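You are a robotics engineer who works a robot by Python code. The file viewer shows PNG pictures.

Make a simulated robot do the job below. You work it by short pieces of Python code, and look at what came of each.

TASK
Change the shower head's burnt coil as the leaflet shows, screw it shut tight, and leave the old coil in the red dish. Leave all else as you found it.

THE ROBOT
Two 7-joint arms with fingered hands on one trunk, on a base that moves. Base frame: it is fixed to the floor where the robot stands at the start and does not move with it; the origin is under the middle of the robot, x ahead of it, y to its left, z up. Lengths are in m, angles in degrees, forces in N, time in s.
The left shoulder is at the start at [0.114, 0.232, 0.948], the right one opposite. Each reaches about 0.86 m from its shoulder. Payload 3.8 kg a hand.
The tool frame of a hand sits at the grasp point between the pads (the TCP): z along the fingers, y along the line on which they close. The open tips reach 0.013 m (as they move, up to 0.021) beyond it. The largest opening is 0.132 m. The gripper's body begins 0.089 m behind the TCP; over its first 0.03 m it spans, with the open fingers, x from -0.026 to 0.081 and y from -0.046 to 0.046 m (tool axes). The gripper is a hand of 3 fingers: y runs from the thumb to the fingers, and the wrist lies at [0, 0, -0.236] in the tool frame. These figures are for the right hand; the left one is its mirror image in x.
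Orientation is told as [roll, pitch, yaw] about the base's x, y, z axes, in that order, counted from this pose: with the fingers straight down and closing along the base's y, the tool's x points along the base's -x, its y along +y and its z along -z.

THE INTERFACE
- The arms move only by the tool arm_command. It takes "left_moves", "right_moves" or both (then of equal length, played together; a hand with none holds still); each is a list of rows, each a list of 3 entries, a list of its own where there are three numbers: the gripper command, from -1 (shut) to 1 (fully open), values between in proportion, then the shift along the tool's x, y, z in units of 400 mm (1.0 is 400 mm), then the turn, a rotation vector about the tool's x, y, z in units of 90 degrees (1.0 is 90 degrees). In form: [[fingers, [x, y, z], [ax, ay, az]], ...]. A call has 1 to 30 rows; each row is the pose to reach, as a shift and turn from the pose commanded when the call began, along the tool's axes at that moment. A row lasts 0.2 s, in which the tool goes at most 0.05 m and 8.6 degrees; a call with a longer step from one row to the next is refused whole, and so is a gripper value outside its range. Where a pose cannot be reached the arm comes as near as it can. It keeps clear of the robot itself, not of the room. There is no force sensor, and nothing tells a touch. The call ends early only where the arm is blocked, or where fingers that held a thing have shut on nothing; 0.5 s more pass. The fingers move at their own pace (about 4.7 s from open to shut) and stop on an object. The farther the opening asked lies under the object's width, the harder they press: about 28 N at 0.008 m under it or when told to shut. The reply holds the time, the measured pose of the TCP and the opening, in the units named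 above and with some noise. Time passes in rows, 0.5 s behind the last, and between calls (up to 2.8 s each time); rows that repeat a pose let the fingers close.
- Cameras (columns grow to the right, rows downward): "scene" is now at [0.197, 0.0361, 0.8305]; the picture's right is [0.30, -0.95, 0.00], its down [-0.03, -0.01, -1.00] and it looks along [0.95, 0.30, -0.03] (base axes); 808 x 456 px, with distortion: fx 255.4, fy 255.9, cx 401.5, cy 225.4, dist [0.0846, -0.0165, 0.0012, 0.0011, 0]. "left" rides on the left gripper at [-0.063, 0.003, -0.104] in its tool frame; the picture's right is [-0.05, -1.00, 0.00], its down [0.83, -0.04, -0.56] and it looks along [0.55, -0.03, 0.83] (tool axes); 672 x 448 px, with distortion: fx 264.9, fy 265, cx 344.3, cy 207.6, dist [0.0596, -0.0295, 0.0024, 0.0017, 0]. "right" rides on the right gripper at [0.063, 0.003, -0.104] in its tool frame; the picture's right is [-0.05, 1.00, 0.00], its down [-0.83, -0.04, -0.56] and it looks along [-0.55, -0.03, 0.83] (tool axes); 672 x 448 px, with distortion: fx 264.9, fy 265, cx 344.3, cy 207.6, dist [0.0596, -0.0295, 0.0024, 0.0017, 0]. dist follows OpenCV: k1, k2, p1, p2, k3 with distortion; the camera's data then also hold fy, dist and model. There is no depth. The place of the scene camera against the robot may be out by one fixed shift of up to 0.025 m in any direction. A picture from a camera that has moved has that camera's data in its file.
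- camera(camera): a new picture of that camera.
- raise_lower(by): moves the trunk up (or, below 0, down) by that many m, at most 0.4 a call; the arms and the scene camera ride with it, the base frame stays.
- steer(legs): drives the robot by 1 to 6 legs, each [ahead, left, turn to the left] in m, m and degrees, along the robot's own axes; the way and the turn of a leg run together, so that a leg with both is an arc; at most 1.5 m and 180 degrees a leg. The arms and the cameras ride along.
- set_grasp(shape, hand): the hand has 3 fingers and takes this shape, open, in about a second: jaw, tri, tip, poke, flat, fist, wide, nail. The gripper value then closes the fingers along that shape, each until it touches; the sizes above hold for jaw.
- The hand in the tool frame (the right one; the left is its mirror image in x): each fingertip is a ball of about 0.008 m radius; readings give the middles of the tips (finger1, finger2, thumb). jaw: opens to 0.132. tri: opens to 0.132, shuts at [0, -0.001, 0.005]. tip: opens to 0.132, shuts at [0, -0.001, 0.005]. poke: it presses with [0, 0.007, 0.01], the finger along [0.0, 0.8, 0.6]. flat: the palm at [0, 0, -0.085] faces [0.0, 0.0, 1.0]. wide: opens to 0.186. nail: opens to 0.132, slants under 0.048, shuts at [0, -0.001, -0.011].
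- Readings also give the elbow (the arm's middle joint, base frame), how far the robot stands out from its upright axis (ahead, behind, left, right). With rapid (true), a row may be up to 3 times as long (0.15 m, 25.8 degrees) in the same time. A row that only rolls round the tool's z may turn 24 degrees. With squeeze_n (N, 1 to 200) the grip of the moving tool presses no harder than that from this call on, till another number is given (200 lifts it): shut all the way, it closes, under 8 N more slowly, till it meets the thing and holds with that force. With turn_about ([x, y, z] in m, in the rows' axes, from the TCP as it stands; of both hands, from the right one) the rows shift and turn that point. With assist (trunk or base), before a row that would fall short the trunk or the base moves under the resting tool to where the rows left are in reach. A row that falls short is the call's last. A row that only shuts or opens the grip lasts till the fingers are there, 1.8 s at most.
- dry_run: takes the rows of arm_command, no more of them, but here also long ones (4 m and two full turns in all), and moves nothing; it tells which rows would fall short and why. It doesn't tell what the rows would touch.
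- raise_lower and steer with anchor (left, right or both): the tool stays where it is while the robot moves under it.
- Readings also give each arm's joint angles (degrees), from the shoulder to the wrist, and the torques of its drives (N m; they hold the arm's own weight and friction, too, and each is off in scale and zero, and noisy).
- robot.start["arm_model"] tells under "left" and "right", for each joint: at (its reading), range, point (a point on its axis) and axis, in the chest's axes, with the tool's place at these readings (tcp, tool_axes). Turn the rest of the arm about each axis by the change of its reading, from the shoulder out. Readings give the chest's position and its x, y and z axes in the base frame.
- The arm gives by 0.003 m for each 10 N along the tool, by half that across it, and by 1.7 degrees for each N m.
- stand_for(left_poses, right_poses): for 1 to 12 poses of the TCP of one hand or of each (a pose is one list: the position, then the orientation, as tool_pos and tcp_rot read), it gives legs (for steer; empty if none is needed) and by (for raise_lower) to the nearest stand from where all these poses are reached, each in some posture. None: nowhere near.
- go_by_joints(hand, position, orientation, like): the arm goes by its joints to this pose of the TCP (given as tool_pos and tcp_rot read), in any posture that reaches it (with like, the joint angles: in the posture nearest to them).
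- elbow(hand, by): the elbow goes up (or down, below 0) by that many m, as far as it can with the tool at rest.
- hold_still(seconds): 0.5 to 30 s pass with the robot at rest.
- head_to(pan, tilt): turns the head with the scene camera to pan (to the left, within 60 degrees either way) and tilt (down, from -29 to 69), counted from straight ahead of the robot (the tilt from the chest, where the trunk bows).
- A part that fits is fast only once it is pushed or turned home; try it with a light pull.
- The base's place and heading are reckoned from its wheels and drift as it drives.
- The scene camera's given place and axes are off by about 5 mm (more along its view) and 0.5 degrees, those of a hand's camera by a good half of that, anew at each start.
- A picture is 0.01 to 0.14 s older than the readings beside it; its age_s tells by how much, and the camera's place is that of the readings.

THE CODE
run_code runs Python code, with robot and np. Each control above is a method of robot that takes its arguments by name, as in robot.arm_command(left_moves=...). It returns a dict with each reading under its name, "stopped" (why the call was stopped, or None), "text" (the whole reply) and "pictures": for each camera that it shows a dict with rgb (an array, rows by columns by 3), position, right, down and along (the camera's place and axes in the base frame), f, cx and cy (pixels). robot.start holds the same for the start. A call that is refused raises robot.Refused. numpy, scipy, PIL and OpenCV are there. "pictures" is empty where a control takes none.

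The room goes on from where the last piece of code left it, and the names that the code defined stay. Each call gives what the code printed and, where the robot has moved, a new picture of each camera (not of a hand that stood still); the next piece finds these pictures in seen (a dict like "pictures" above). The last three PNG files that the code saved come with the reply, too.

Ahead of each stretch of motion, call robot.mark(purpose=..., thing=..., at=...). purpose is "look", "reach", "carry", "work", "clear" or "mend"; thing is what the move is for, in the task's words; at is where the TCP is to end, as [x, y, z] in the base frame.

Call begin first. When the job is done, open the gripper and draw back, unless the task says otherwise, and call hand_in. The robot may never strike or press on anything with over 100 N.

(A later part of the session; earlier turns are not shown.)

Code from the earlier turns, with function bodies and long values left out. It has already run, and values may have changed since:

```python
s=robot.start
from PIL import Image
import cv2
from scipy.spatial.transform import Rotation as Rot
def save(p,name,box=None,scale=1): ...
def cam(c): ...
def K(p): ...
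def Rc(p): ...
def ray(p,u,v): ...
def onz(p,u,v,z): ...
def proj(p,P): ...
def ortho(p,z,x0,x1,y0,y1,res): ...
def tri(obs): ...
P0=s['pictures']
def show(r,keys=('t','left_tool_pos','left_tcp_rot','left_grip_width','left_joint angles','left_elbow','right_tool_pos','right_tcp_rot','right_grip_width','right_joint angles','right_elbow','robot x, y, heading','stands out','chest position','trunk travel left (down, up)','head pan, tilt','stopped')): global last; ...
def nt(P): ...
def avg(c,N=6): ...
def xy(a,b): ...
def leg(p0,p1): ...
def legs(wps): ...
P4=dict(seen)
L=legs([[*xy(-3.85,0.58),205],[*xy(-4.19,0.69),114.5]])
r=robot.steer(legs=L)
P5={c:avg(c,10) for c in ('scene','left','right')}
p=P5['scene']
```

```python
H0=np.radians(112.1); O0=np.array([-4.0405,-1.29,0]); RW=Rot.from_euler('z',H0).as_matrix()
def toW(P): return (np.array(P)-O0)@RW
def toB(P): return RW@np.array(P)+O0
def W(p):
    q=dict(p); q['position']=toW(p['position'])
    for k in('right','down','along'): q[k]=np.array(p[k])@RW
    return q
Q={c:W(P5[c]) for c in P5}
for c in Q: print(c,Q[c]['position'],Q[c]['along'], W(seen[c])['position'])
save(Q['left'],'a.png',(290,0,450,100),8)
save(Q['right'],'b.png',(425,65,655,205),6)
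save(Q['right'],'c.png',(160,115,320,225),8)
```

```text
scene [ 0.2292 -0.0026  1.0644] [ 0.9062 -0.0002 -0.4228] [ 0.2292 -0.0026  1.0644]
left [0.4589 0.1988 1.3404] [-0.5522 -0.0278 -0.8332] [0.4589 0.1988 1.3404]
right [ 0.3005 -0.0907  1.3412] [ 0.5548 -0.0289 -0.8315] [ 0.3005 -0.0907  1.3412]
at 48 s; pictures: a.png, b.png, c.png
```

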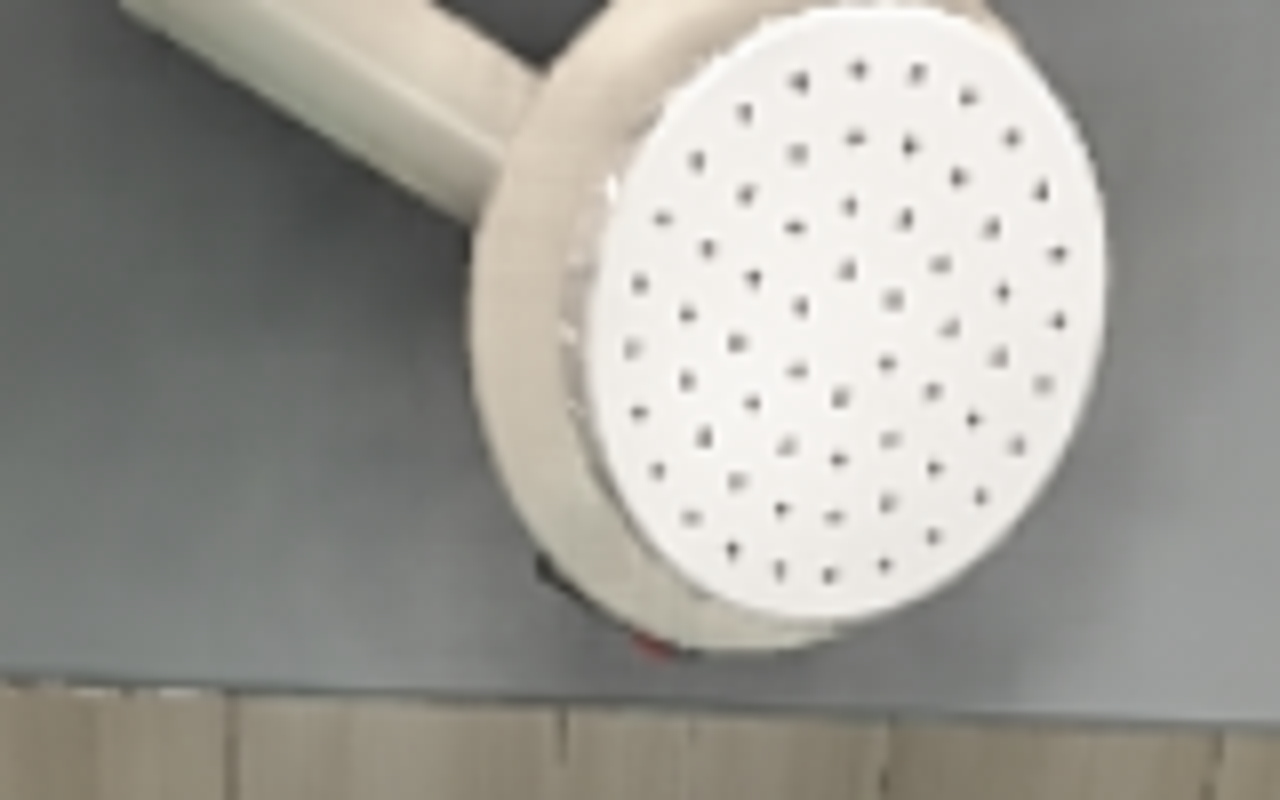

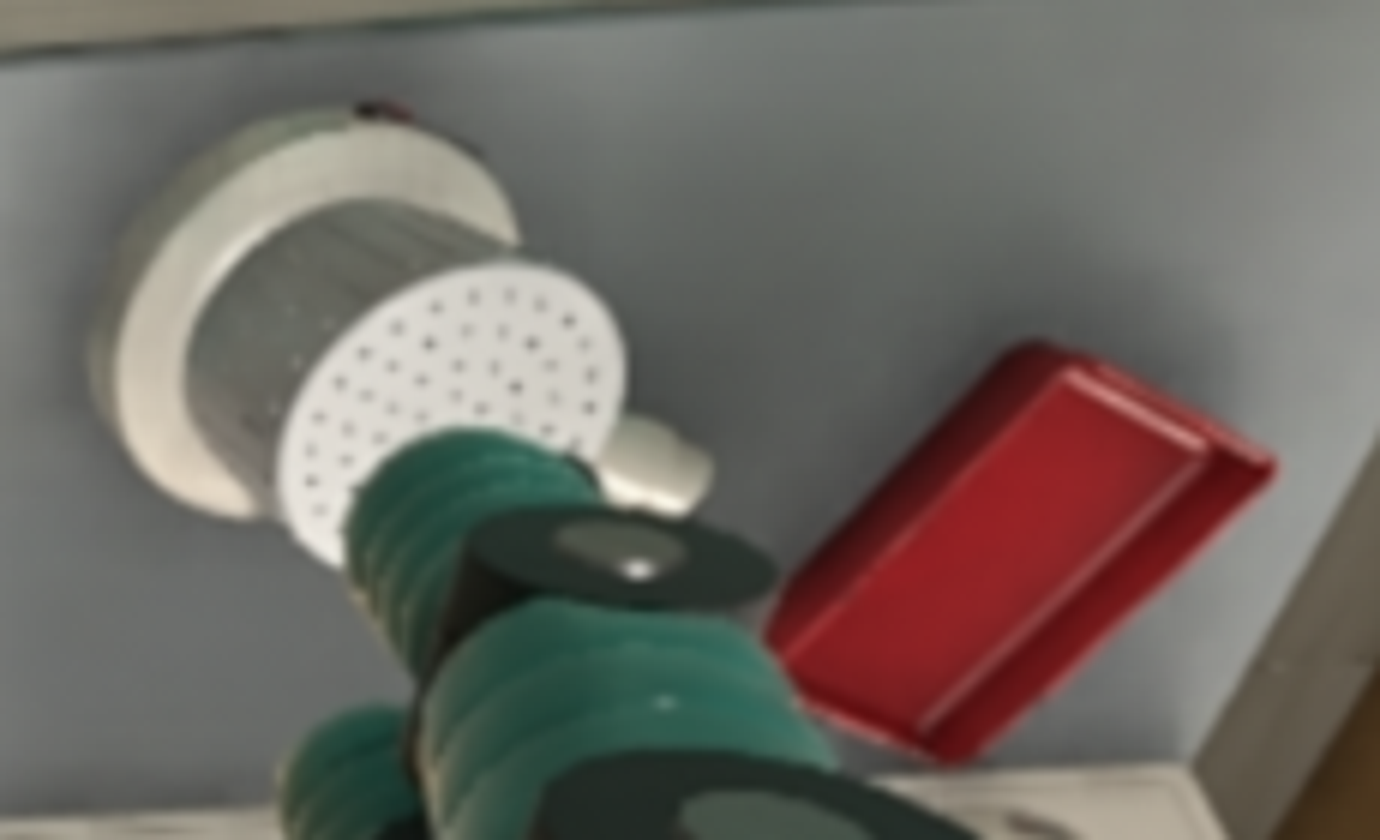

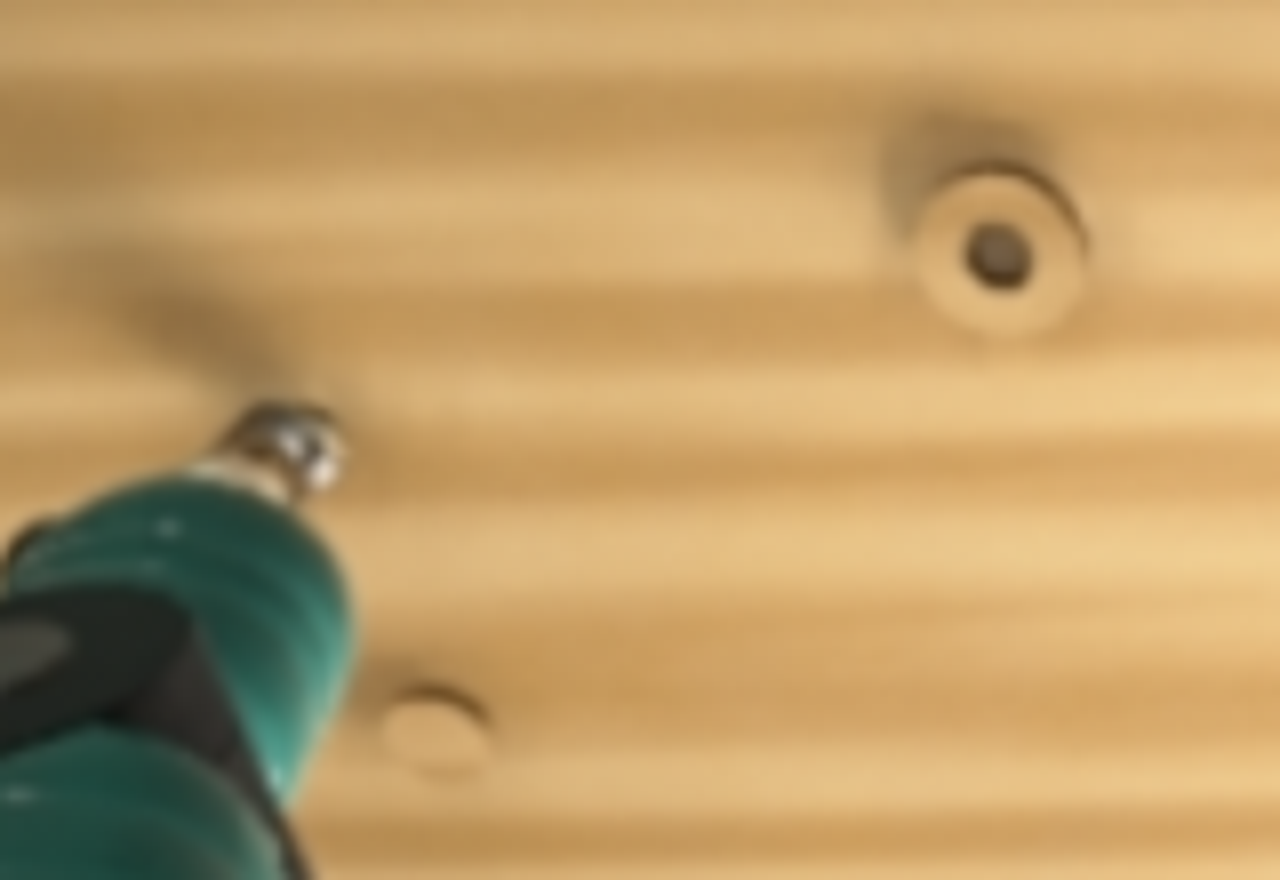

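```python
def cp(x0,y0,sc,X,Y): return (x0+X/sc-0.5,y0+Y/sc-0.5)
S,Lc,Rr=Q['scene'],Q['left'],Q['right']
feat={'cap':{'s':cp(160,200,6,520,190),'l':cp(290,0,8,844,334),'r':cp(425,65,6,452,418)},
'ring':{'s':cp(545,220,7,228,501),'l':(620,23.5),'r':cp(160,115,8,999,256)},
'bcorner':{'s':(541,358),'l':(540,78),'r':(322.5,99)},
'switch':{'s':cp(160,200,6,345,945),'l':cp(290,0,8,650,648),'r':cp(425,65,6,395,106)},
'bfar':{'s':(454.5,208),'r':(338,256)},
'dish c':{'s':(22.5,281),'r':cp(425,65,6,1278,464)},
'leaf br':{'s':(361,241.5),'r':(419,202)},
'boss':{'s':cp(545,220,7,686,141),'r':cp(160,115,8,436,735)}}
cm={'s':S,'l':Lc,'r':Rr}
for k,f in feat.items():
    print(k,tri([(cm[c],*f[c]) for c in f]))
    if 'l' in f: print('   lr',tri([(cm[c],*f[c]) for c in 'lr']))
def grid(im,x0,x1,y0,y1,res,step=0.05):
    im=np.ascontiguousarray(im)
    for x in np.arange(np.ceil(x0/step-1e-6)*step,x1,step):
        v=int(round((x1-x)/res)); cv2.line(im,(0,v),(im.shape[1],v),(0,255,255),1); cv2.putText(im,'%.3f'%x,(2,v-2),0,0.45,(255,255,0),1)
    for y in np.arange(np.ceil(y0/step-1e-6)*step,y1,step):
        u=int(round((y1-y)/res)); cv2.line(im,(u,0),(u,im.shape[0]),(0,255,255),1); cv2.putText(im,'%.3f'%y,(u+2,12),0,0.45,(255,255,0),1)
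    return im
b=(0.3,0.85,-0.62,0.5,0.0007)
save(grid(ortho(S,0.855,*b),*b),'a.png'); save(grid(ortho(Rr,0.855,*b),*b),'b.png');save(grid(ortho(Lc,0.855,*b),*b),'c.png')
```

```text
cap (array([0.4459, 0.1358, 0.9542]), [array([6.4, 3.3]), array([-0. ,  3.5]), array([4.1, 2.4])])
   lr (array([0.4478, 0.1351, 0.9421]), [array([-0.8,  1.3]), array([-0.8,  1. ])])
ring (array([ 0.4831, -0.2124,  0.8552]), [array([-0.5,  3.2]), array([2.2, 1.9]), array([1.3, 2.2])])
   lr (array([ 0.4848, -0.2182,  0.8417]), [array([-0.9,  0.7]), array([-0.2,  0.6])])
bcorner (array([ 0.4032, -0.1335,  0.8424]), [array([-0.9,  2.8]), array([1.5, 0.9]), array([0.6, 1.6])])
   lr (array([ 0.4029, -0.1354,  0.8343]), [array([-0.5,  0.4]), array([-0.2,  0.5])])
switch (array([0.3904, 0.1507, 0.8614]), [array([7.3, 2.8]), array([0.7, 1.5]), array([4.6, 1.4])])
   lr (array([0.3905, 0.1505, 0.8457]), [array([ 0. , -0.1]), array([ 0.1, -0.1])])
bfar (array([ 0.774 , -0.1274,  0.8525]), [array([1.8, 0.5]), array([1.6, 0.5])])
dish c (array([0.4972, 0.4278, 0.8701]), [array([ 8.7, -0.9]), array([ 4. , -1.9])])
leaf br (array([0.625 , 0.063 , 0.8471]), [array([3.2, 0.7]), array([2.7, 0.2])])
boss (array([ 0.6016, -0.382 ,  0.8654]), [array([2.7, 0.7]), array([1.3, 0.8])])
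at 48 s; pictures: a.png, b.png, c.png
```

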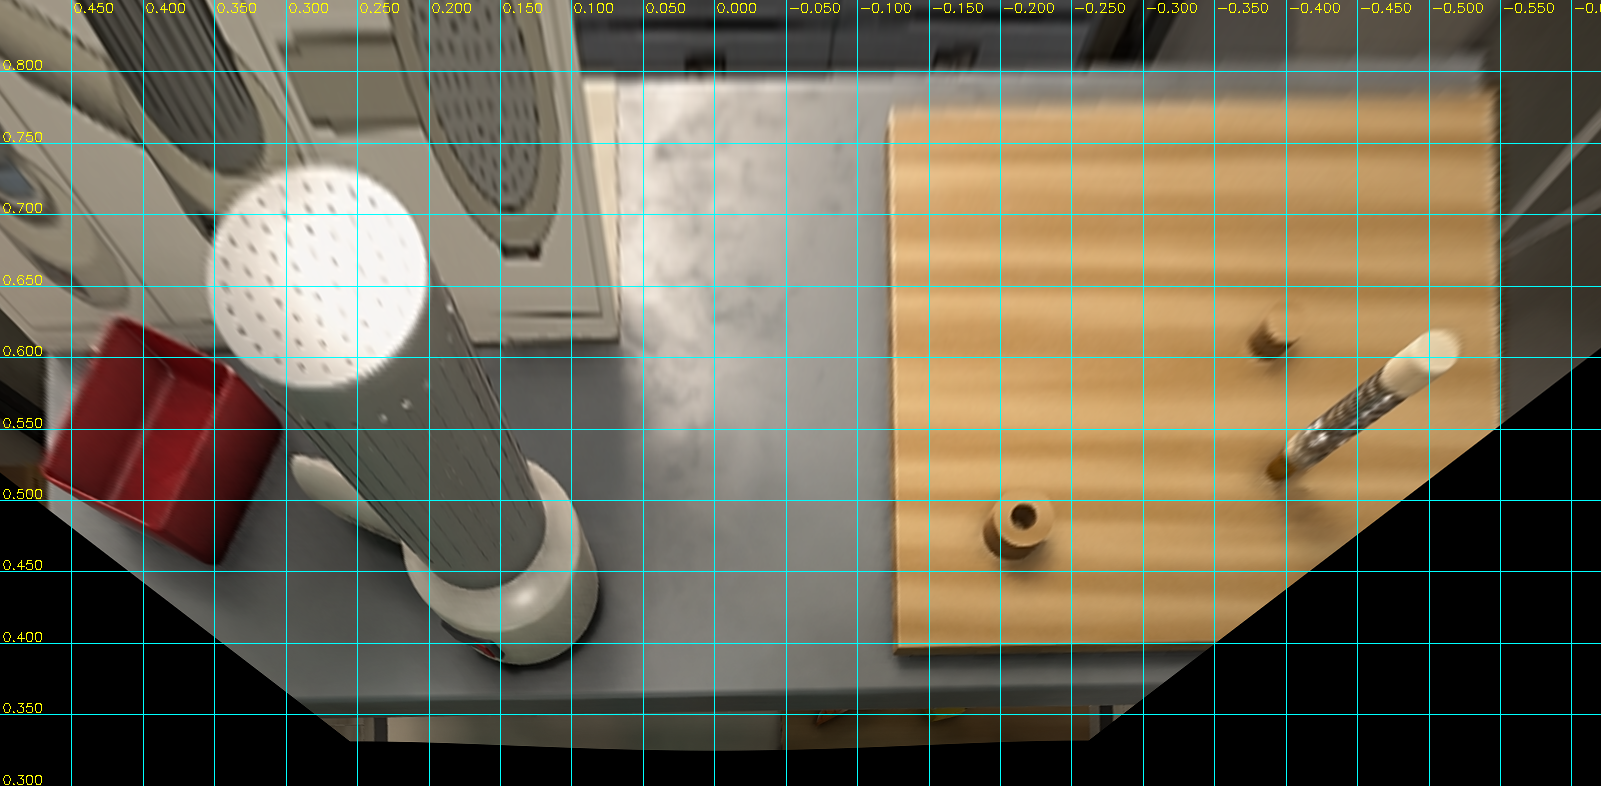

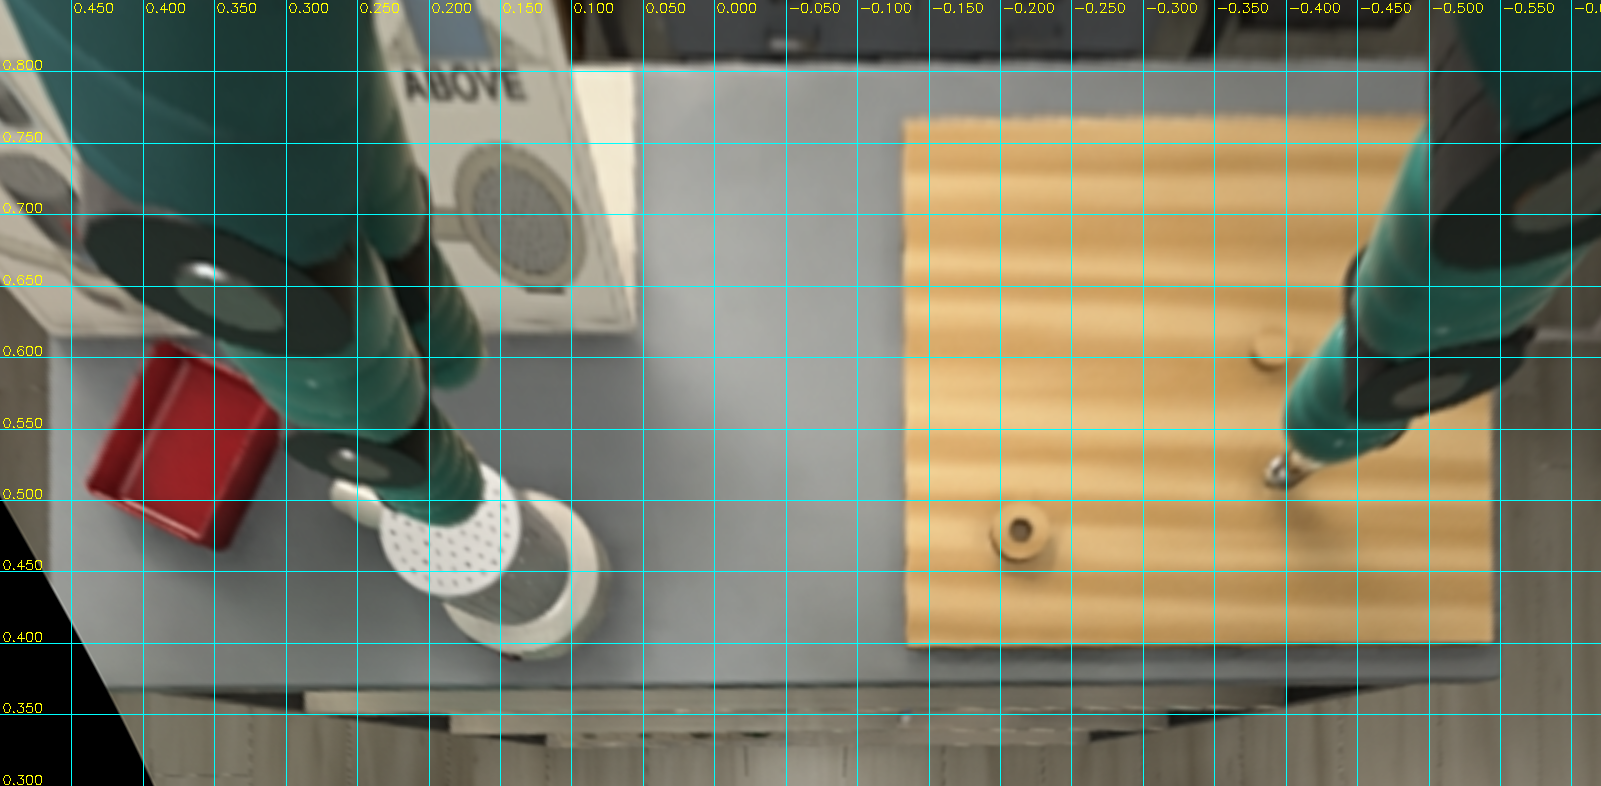

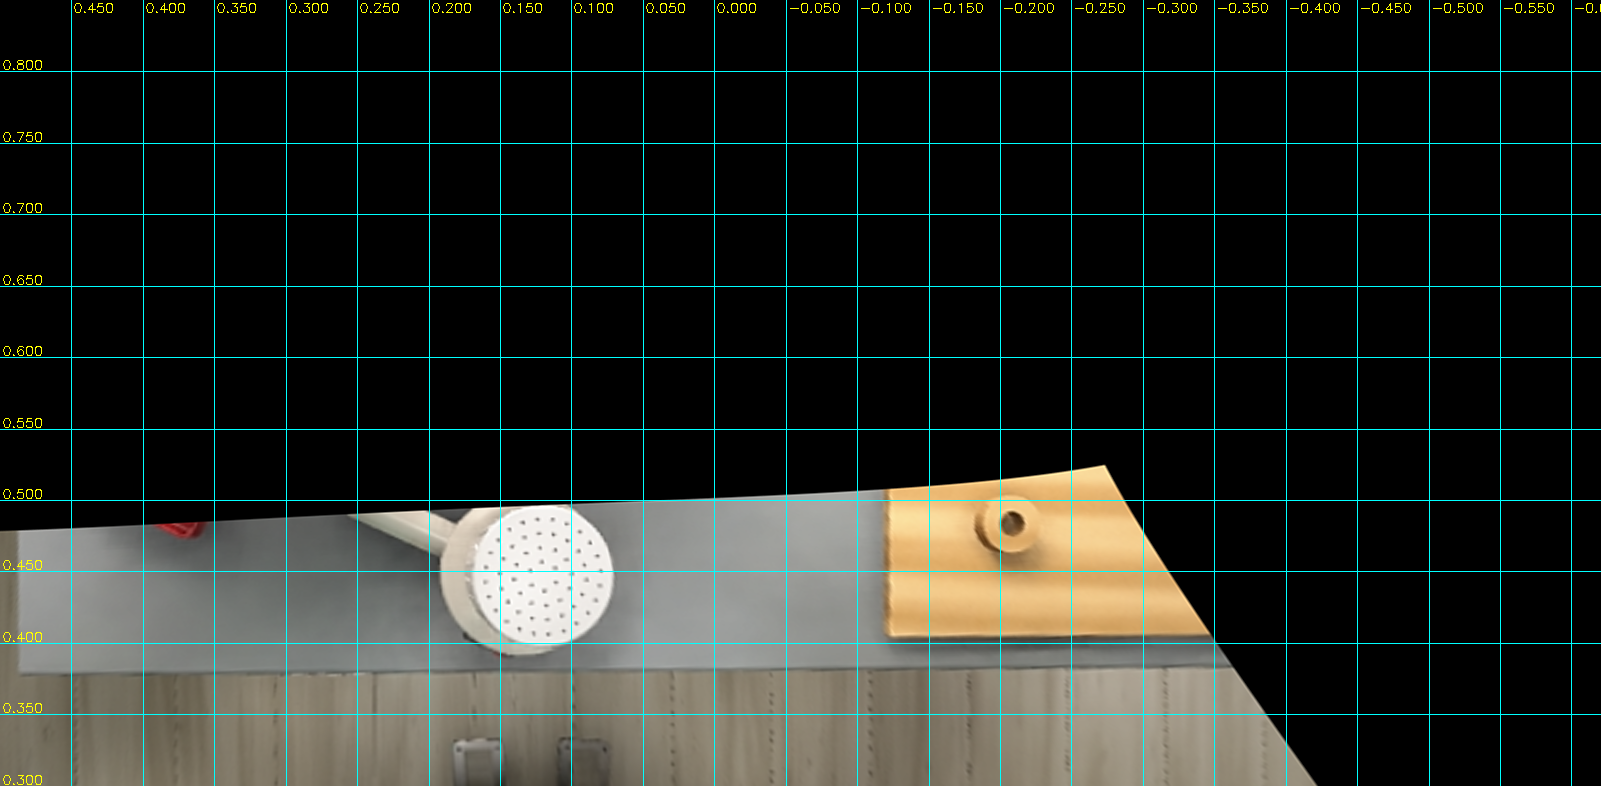

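```python
from scipy.optimize import least_squares
def adj(p,c):
    q=dict(p); R=Rc(p); u,_,vt=np.linalg.svd(R); R=u@vt
    q['position']=p['position']+R@c[:3]; R2=R@Rot.from_rotvec(c[3:]).as_matrix()
    q['right'],q['down'],q['along']=R2.T
    return q
feat['dish near']={'s':(63,304),'l':(229,7),'r':cp(425,65,6,1078,352)}
del feat['dish near']
names=list(feat)
X0=np.array([tri([(cm[c],*feat[k][c]) for c in feat[k]])[0] for k in names])
def res(x):
    cc={'s':adj(S,x[0:6]),'l':adj(Lc,x[6:12]),'r':adj(Rr,x[12:18])}; X=x[18:].reshape(-1,3); o=[]
    for i,k in enumerate(names):
        for c in feat[k]: o+=list((proj(cc[c],X[i])[0]-feat[k][c])/0.7)
    o+=list(x[0:3]/0.015)+list(x[3:6]/0.007)+list(x[6:9]/0.002)+list(x[9:12]/0.004)+list(x[12:15]/0.002)+list(x[15:18]/0.004)
    o.append((X[names.index('bcorner'),2]-X[names.index('bfar'),2])/0.001)
    return np.array(o)
sol=least_squares(res,np.r_[np.zeros(18),X0.ravel()],x_scale=0.01)
print(sol.cost,sol.x[:18].reshape(3,6)); print(Rc(S)@sol.x[:3])
for k,X in zip(names,sol.x[18:].reshape(-1,3)): print(k,X)
CAL={'scene':sol.x[:6].copy(),'left':np.zeros(6),'right':np.zeros(6)}
S2=adj(S,CAL['scene'])
def circ(c,r,N=90):
    a=np.linspace(0,2*np.pi,N); return np.array(c)+r*np.stack([np.cos(a),np.sin(a),0*a],1)
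def over(p,name,box,sc,curves=(),pts=(),gain=1):
    im=np.array(Image.fromarray(p['rgb']).crop(box).resize((int((box[2]-box[0])*sc),int((box[3]-box[1])*sc)),Image.BICUBIC))
    if gain!=1: im=(255*(im/255.)**(1/gain)).astype(np.uint8)
    cols=[(255,0,0),(0,255,0),(0,200,255),(255,255,0),(255,0,255)]
    for i,C in enumerate(curves):
        uv=(proj(p,C)+0.5-box[:2])*sc
        for q in uv: cv2.circle(im,(int(q[0]),int(q[1])),1,cols[i%5],-1)
    for P in pts:
        q=((proj(p,P)+0.5-box[:2])*sc)[0]; cv2.drawMarker(im,(int(q[0]),int(q[1])),(255,0,255),0,14,1)
    if name: Image.fromarray(im).save(name)
    return im
c=sol.x[18:21]
cv=[circ(c,0.039),circ([c[0],c[1],0.872],0.039),circ([c[0],c[1],0.86],0.056),circ([c[0],c[1],0.834],0.056)]
over(S2,'a.png',(160,200,340,380),6,cv)
def sph(p,c,r):
    d=np.array(c)-p['position']; D=np.linalg.norm(d); d/=D
    a=np.cross(d,[0.3,0.2,1]);a/=np.linalg.norm(a);b=np.cross(d,a); t=np.linspace(0,2*np.pi,60)
    return np.array(c)-d*r*r/D+r*np.sqrt(1-r*r/D/D)*(np.outer(np.cos(t),a)+np.outer(np.sin(t),b))
R0=np.diag([-1.,1,-1])
def pose(r,h): 
    return toW(r[h+'_tool_pos']), RW.T@Rot.from_euler('xyz',r[h+'_tcp_rot'],degrees=True).as_matrix()@R0
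def tips(r,h):
    P,R=pose(r,h); return P+np.array(r[h+'_fingertips'])@R.T
over(Lc,'b.png',(100,100,600,260),3,[sph(Lc,t,0.008) for t in tips(last,'left')])
over(Rr,'c.png',(100,100,600,260),3,[sph(Rr,t,0.008) for t in tips(last,'right')]);
print(pose(last,'left'),pose(last,'right'))
```

```text
6.130563643641897 [[ 0.0031  0.0126  0.0081  0.0016  0.0045  0.0026]
 [-0.0003  0.0003  0.0011 -0.0004  0.0008  0.0003]
 [-0.0001  0.0013 -0.0003 -0.0008  0.0016  0.0008]]
[ 0.002  -0.0031 -0.0149]
cap [0.4478 0.1355 0.9438]
ring [ 0.4845 -0.2162  0.8451]
bcorner [ 0.4028 -0.1356  0.8343]
switch [0.3911 0.1497 0.8531]
bfar [ 0.7918 -0.1324  0.8341]
dish c [0.5123 0.4504 0.8472]
leaf br [0.6391 0.0649 0.828 ]
boss [ 0.6146 -0.3958  0.8453]
(array([0.3965, 0.1946, 1.2353]), array([[-1.    ,  0.0018,  0.0017],
       [ 0.0017,  1.    , -0.0035],
       [-0.0017, -0.0035, -1.    ]])) (array([ 0.3627, -0.0937,  1.2358]), array([[-1.    ,  0.0017,  0.    ],
       [ 0.0017,  1.    ,  0.0017],
       [ 0.    ,  0.0017, -1.    ]]))
at 48 s; pictures: a.png, b.png, c.png
```

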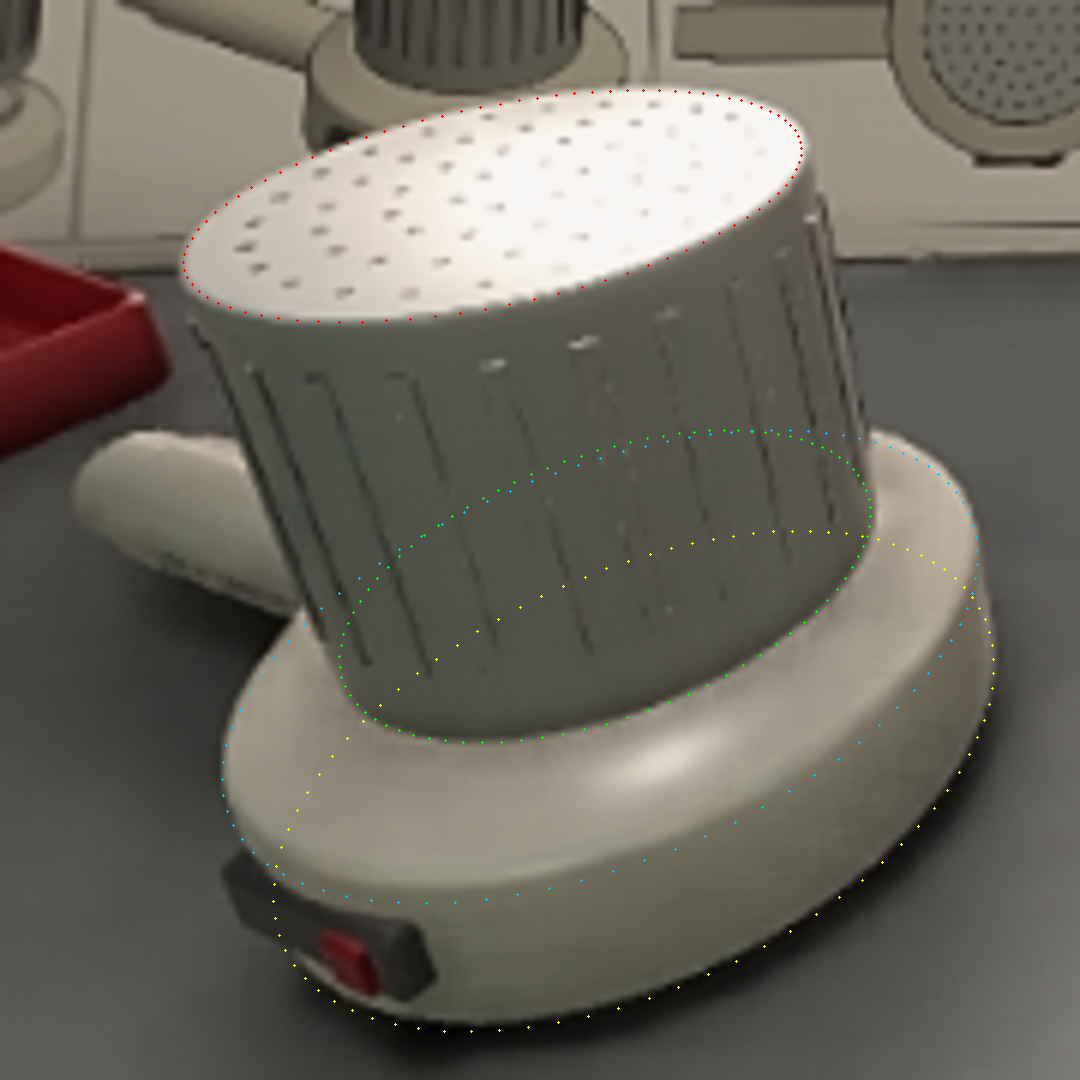

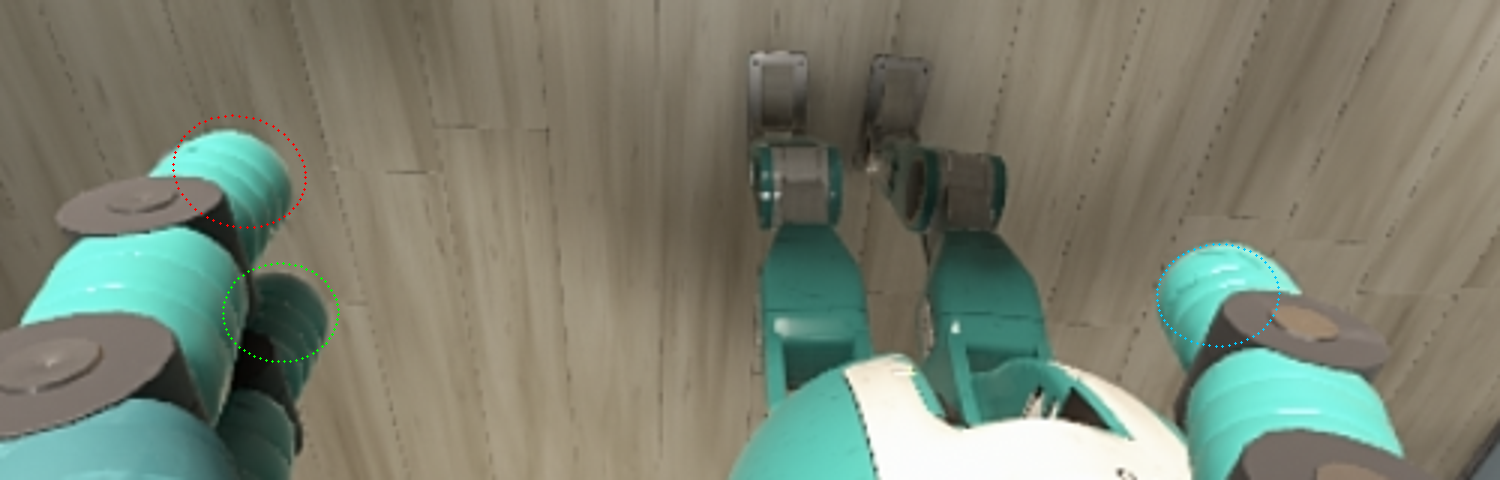

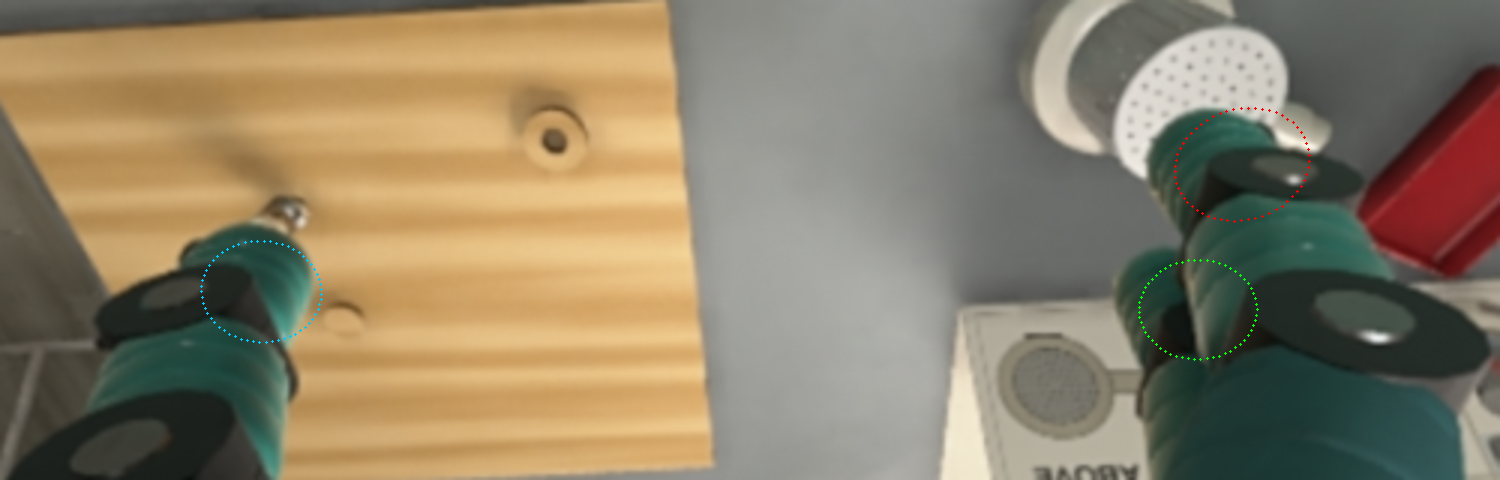

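```python
from scipy.spatial.transform import Slerp
def orth(R):
    u,_,vt=np.linalg.svd(R); return u@vt
CA=np.array(s['chest axes']).T
CT={}
for h,sg in(('left',-1),('right',1)):
    Rt=orth(CA@np.array(s['arm_model'][h]['tool_axes']).T)
    CT[h]=(np.array([sg*0.0625,0.0027,-0.1037]),Rt.T@orth(Rc(P0[h]))); print(Rt,CT[h][1].T)
def tool_of(q,h):
    R=orth(Rc(q))@CT[h][1].T; return q['position']-R@CT[h][0],R
def ypr(R): return Rot.from_matrix(R@R0).as_euler('xyz',degrees=True)
def now(h): return tool_of(W(cam(h)),h)
CMD={h:now(h) for h in('left','right')}; GR={'left':1.0,'right':1.0}
for h in CMD: print(h,CMD[h][0],ypr(CMD[h][1]))
def ori(yaw,tilt=0,az=0):
    # fingers lean by tilt towards azimuth az
    a=np.radians(az); ax=np.array([np.sin(a),-np.cos(a),0])
    return Rot.from_rotvec(ax*np.radians(tilt)).as_matrix()@Rot.from_euler('z',yaw,degrees=True).as_matrix()@R0
def gv(w): return float(np.clip(w/0.066-1,-1,1))
def mkrows(h,poses):
    Pc,Rc_=CMD[h]; rows=[]; prev=np.zeros(3)
    for P,R,g in poses:
        rv=Rot.from_matrix(Rc_.T@R).as_rotvec(); a=np.linalg.norm(rv)
        if a>1e-6:
            rv=min([rv*(1+2*np.pi*k/a) for k in(-1,0,1)],key=lambda v:np.linalg.norm(v-prev))
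        prev=rv
        rows.append([float(g),[float(v) for v in Rc_.T@(np.array(P)-Pc)/0.4],[float(v) for v in rv/(np.pi/2)]])
    return rows
def dry(h,poses):
    r=robot.dry_run(**{h+'_moves':mkrows(h,poses)}); return r['text']
print(dry('right',[([0.448,0.135,0.92],ori(0),1)]))
print(dry('right',[([0.53,-0.41,0.87],ori(0),1)]))
for tl in(45,60): print(tl,dry('right',[([0.45,0.1,0.95],ori(50),1),([0.53,0.37,0.87],ori(50,tl,50),1)]))
print('pipe end',tri([(S2,*cp(160,200,6,108,475)),(Rr,*cp(425,65,6,697,468))]))
print([onz(Lc,*cp(290,0,8,*q),0.85) for q in[(125,5),(470,222),(435,3),(545,70)]])
for a,b in [((22.5,281),(1278,464)),((63,300),(1082,350)),((151,239),(950,762))]: print('dish',tri([(S2,*a),(Rr,*cp(425,65,6,*b))]))
save(S2,'a.png',(10,225,210,330),7)
```

```text
[[-1.     -0.0001  0.0001]
 [-0.0001  1.     -0.0001]
 [-0.0001 -0.0001 -1.    ]] [[-0.051  -0.9987 -0.0003]
 [ 0.8309 -0.0422 -0.5549]
 [ 0.5541 -0.0286  0.8319]]
[[-1.      0.0016  0.0005]
 [ 0.0016  1.      0.0004]
 [-0.0005  0.0004 -1.    ]] [[-0.0513  0.9987 -0.0011]
 [-0.8297 -0.0432 -0.5566]
 [-0.5559 -0.0277  0.8308]]
left [0.3967 0.1962 1.2366] [-0.0292 -0.1362 -0.1237]
right [ 0.3628 -0.0935  1.2374] [ 0.0036  0.0709 -0.1259]
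right hand would fall short: row 1 (row 1: the arm would meet the other arm; short by 0.092 m and 0.0 degrees; another posture of the arm reaches the last pose; with assist the robot looks for a place from which the rows are in reach)
right fingertips at the last pose, as now bent (base frame): [[-4.398, -0.963, 0.915], [-4.407, -0.941, 0.915], [-4.265, -0.896, 0.916]]
every row is in reach
right fingertips at the last pose, as now bent (base frame): [[-3.924, -0.682, 0.864], [-3.934, -0.66, 0.864], [-3.791, -0.615, 0.865]]
45 right hand would fall short: row 2 (row 2: the arm would meet the robot's body; short by 0.045 m and 7.0 degrees; the last pose is in reach with the trunk moved by -0.05 m; with assist the robot looks for a place from which the rows are in reach)
right fingertips at the last pose, as now bent (base frame): [[-4.601, -1.009, 0.858], [-4.617, -1.004, 0.875], [-4.563, -0.865, 0.867]]
60 right hand would fall short: row 2 (row 2: the arm would meet the robot's body; short by 0.014 m and 3.0 degrees; the last pose is in reach with the trunk moved by -0.05 m; with assist the robot looks for a place from which the rows are in reach)
right fingertips at the last pose, as now bent (base frame): [[-4.604, -1.008, 0.857], [-4.616, -1.004, 0.878], [-4.563, -0.864, 0.868]]
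pipe end (array([0.4985, 0.2625, 0.8559]), [array([-0.3,  0. ]), array([-0.2,  0.1])])
[array([0.4901, 0.2568, 0.85  ]), array([0.4613, 0.1928, 0.85  ]), array([0.4931, 0.201 , 0.85  ]), array([0.4845, 0.1805, 0.85  ])]
dish (array([0.5092, 0.445 , 0.8495]), [array([ 0.2, -0. ]), array([ 0.1, -0. ])])
dish (array([0.4715, 0.3635, 0.8504]), [array([-5. ,  0.5]), array([-2.3,  1.1])])
dish (array([0.6138, 0.3901, 0.8495]), [array([0.2, 0. ]), array([ 0.1, -0. ])])
at 48 s; pictures: scene, a.png
```

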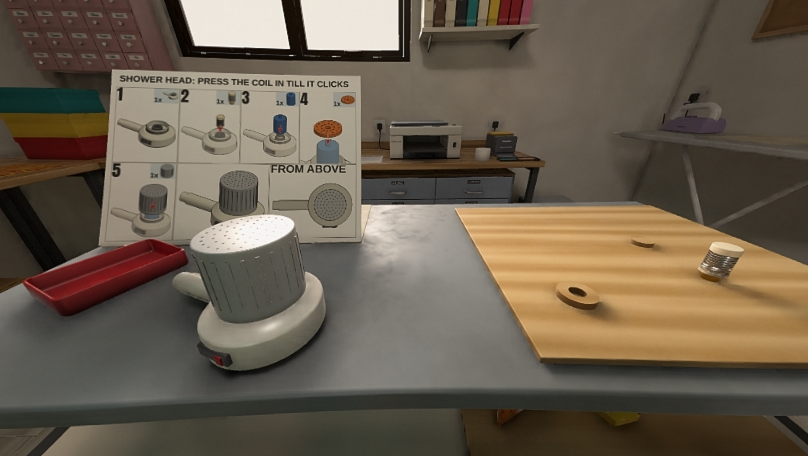

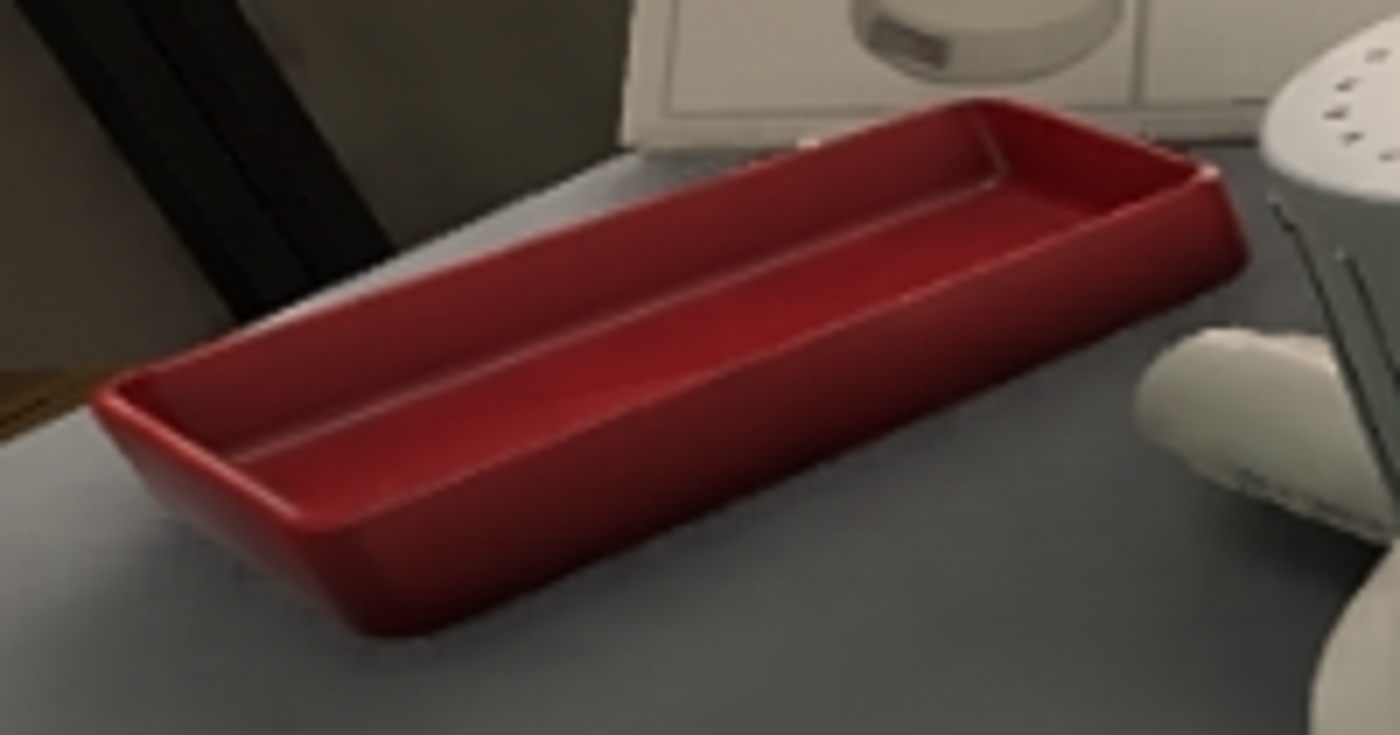

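```python
Q5={c:dict(Q[c]) for c in Q}; feat5=dict(feat); last5=last
robot.mark(purpose="reach",thing="shower head",at=[float(v) for v in toB([0.39,0.02,1.237])])
r=robot.steer(legs=[[0.025,0.11,0]]); show(r)
r=robot.head_to(pan=0,tilt=33); show(r,('head pan, tilt','robot x, y, heading'))
x_,y_,h_=r['robot x, y, heading']
O0=np.array([x_,y_,0]); RW=Rot.from_euler('z',h_,degrees=True).as_matrix()
Q={c:W(avg(c,8)) for c in('scene','left','right')}; Q6=dict(Q)
CMD={h:tool_of(Q[h],h) for h in('left','right')}
for h in CMD: print(h,CMD[h][0],ypr(CMD[h][1]))
print(Q['scene']['position'])
save(Q['scene'],'a.png',scale=2);save(Q['left'],'b.png',(200,0,672,140),3.5);save(Q['right'],'c.png',(40,60,640,280),2.7)
```

```text
t 50.0
left_tool_pos [-4.4792, -1.0139, 1.236]
left_tcp_rot [-0.2, -0.1, 111.9]
left_grip_width 0.1319
left_joint angles [110.0, 66.0, -57.7, 96.6, -63.1, 114.9, -26.0]
left_elbow [-4.6399, -1.2285, 1.3343]
right_tool_pos [-4.201, -0.9353, 1.2375]
right_tcp_rot [0.1, 0.0, 111.9]
right_grip_width 0.1323
right_joint angles [111.5, 50.4, -52.3, 97.5, 117.4, -115.0, -8.0]
right_elbow [-3.9366, -0.8983, 1.3364]
robot x, y, heading [-4.1516, -1.3048, 111.8]
stands out [0.48, 0.28, 0.495, 0.42]
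chest position [-4.1429, -1.3211, 1.1844]
trunk travel left (down, up) [-0.482, 0.0]
head pan, tilt [0.0, 25.0]
stopped None
head pan, tilt [0.0, 32.9]
robot x, y, heading [-4.1518, -1.3048, 111.8]
left [0.3927 0.1971 1.2373] [-0.0826 -0.1221  0.0721]
right [ 0.3596 -0.0913  1.2365] [-0.0724  0.0413  0.0405]
[ 0.221  -0.0013  1.0484]
at 51 s; pictures: scene, right, left, a.png, b.png, c.png
```

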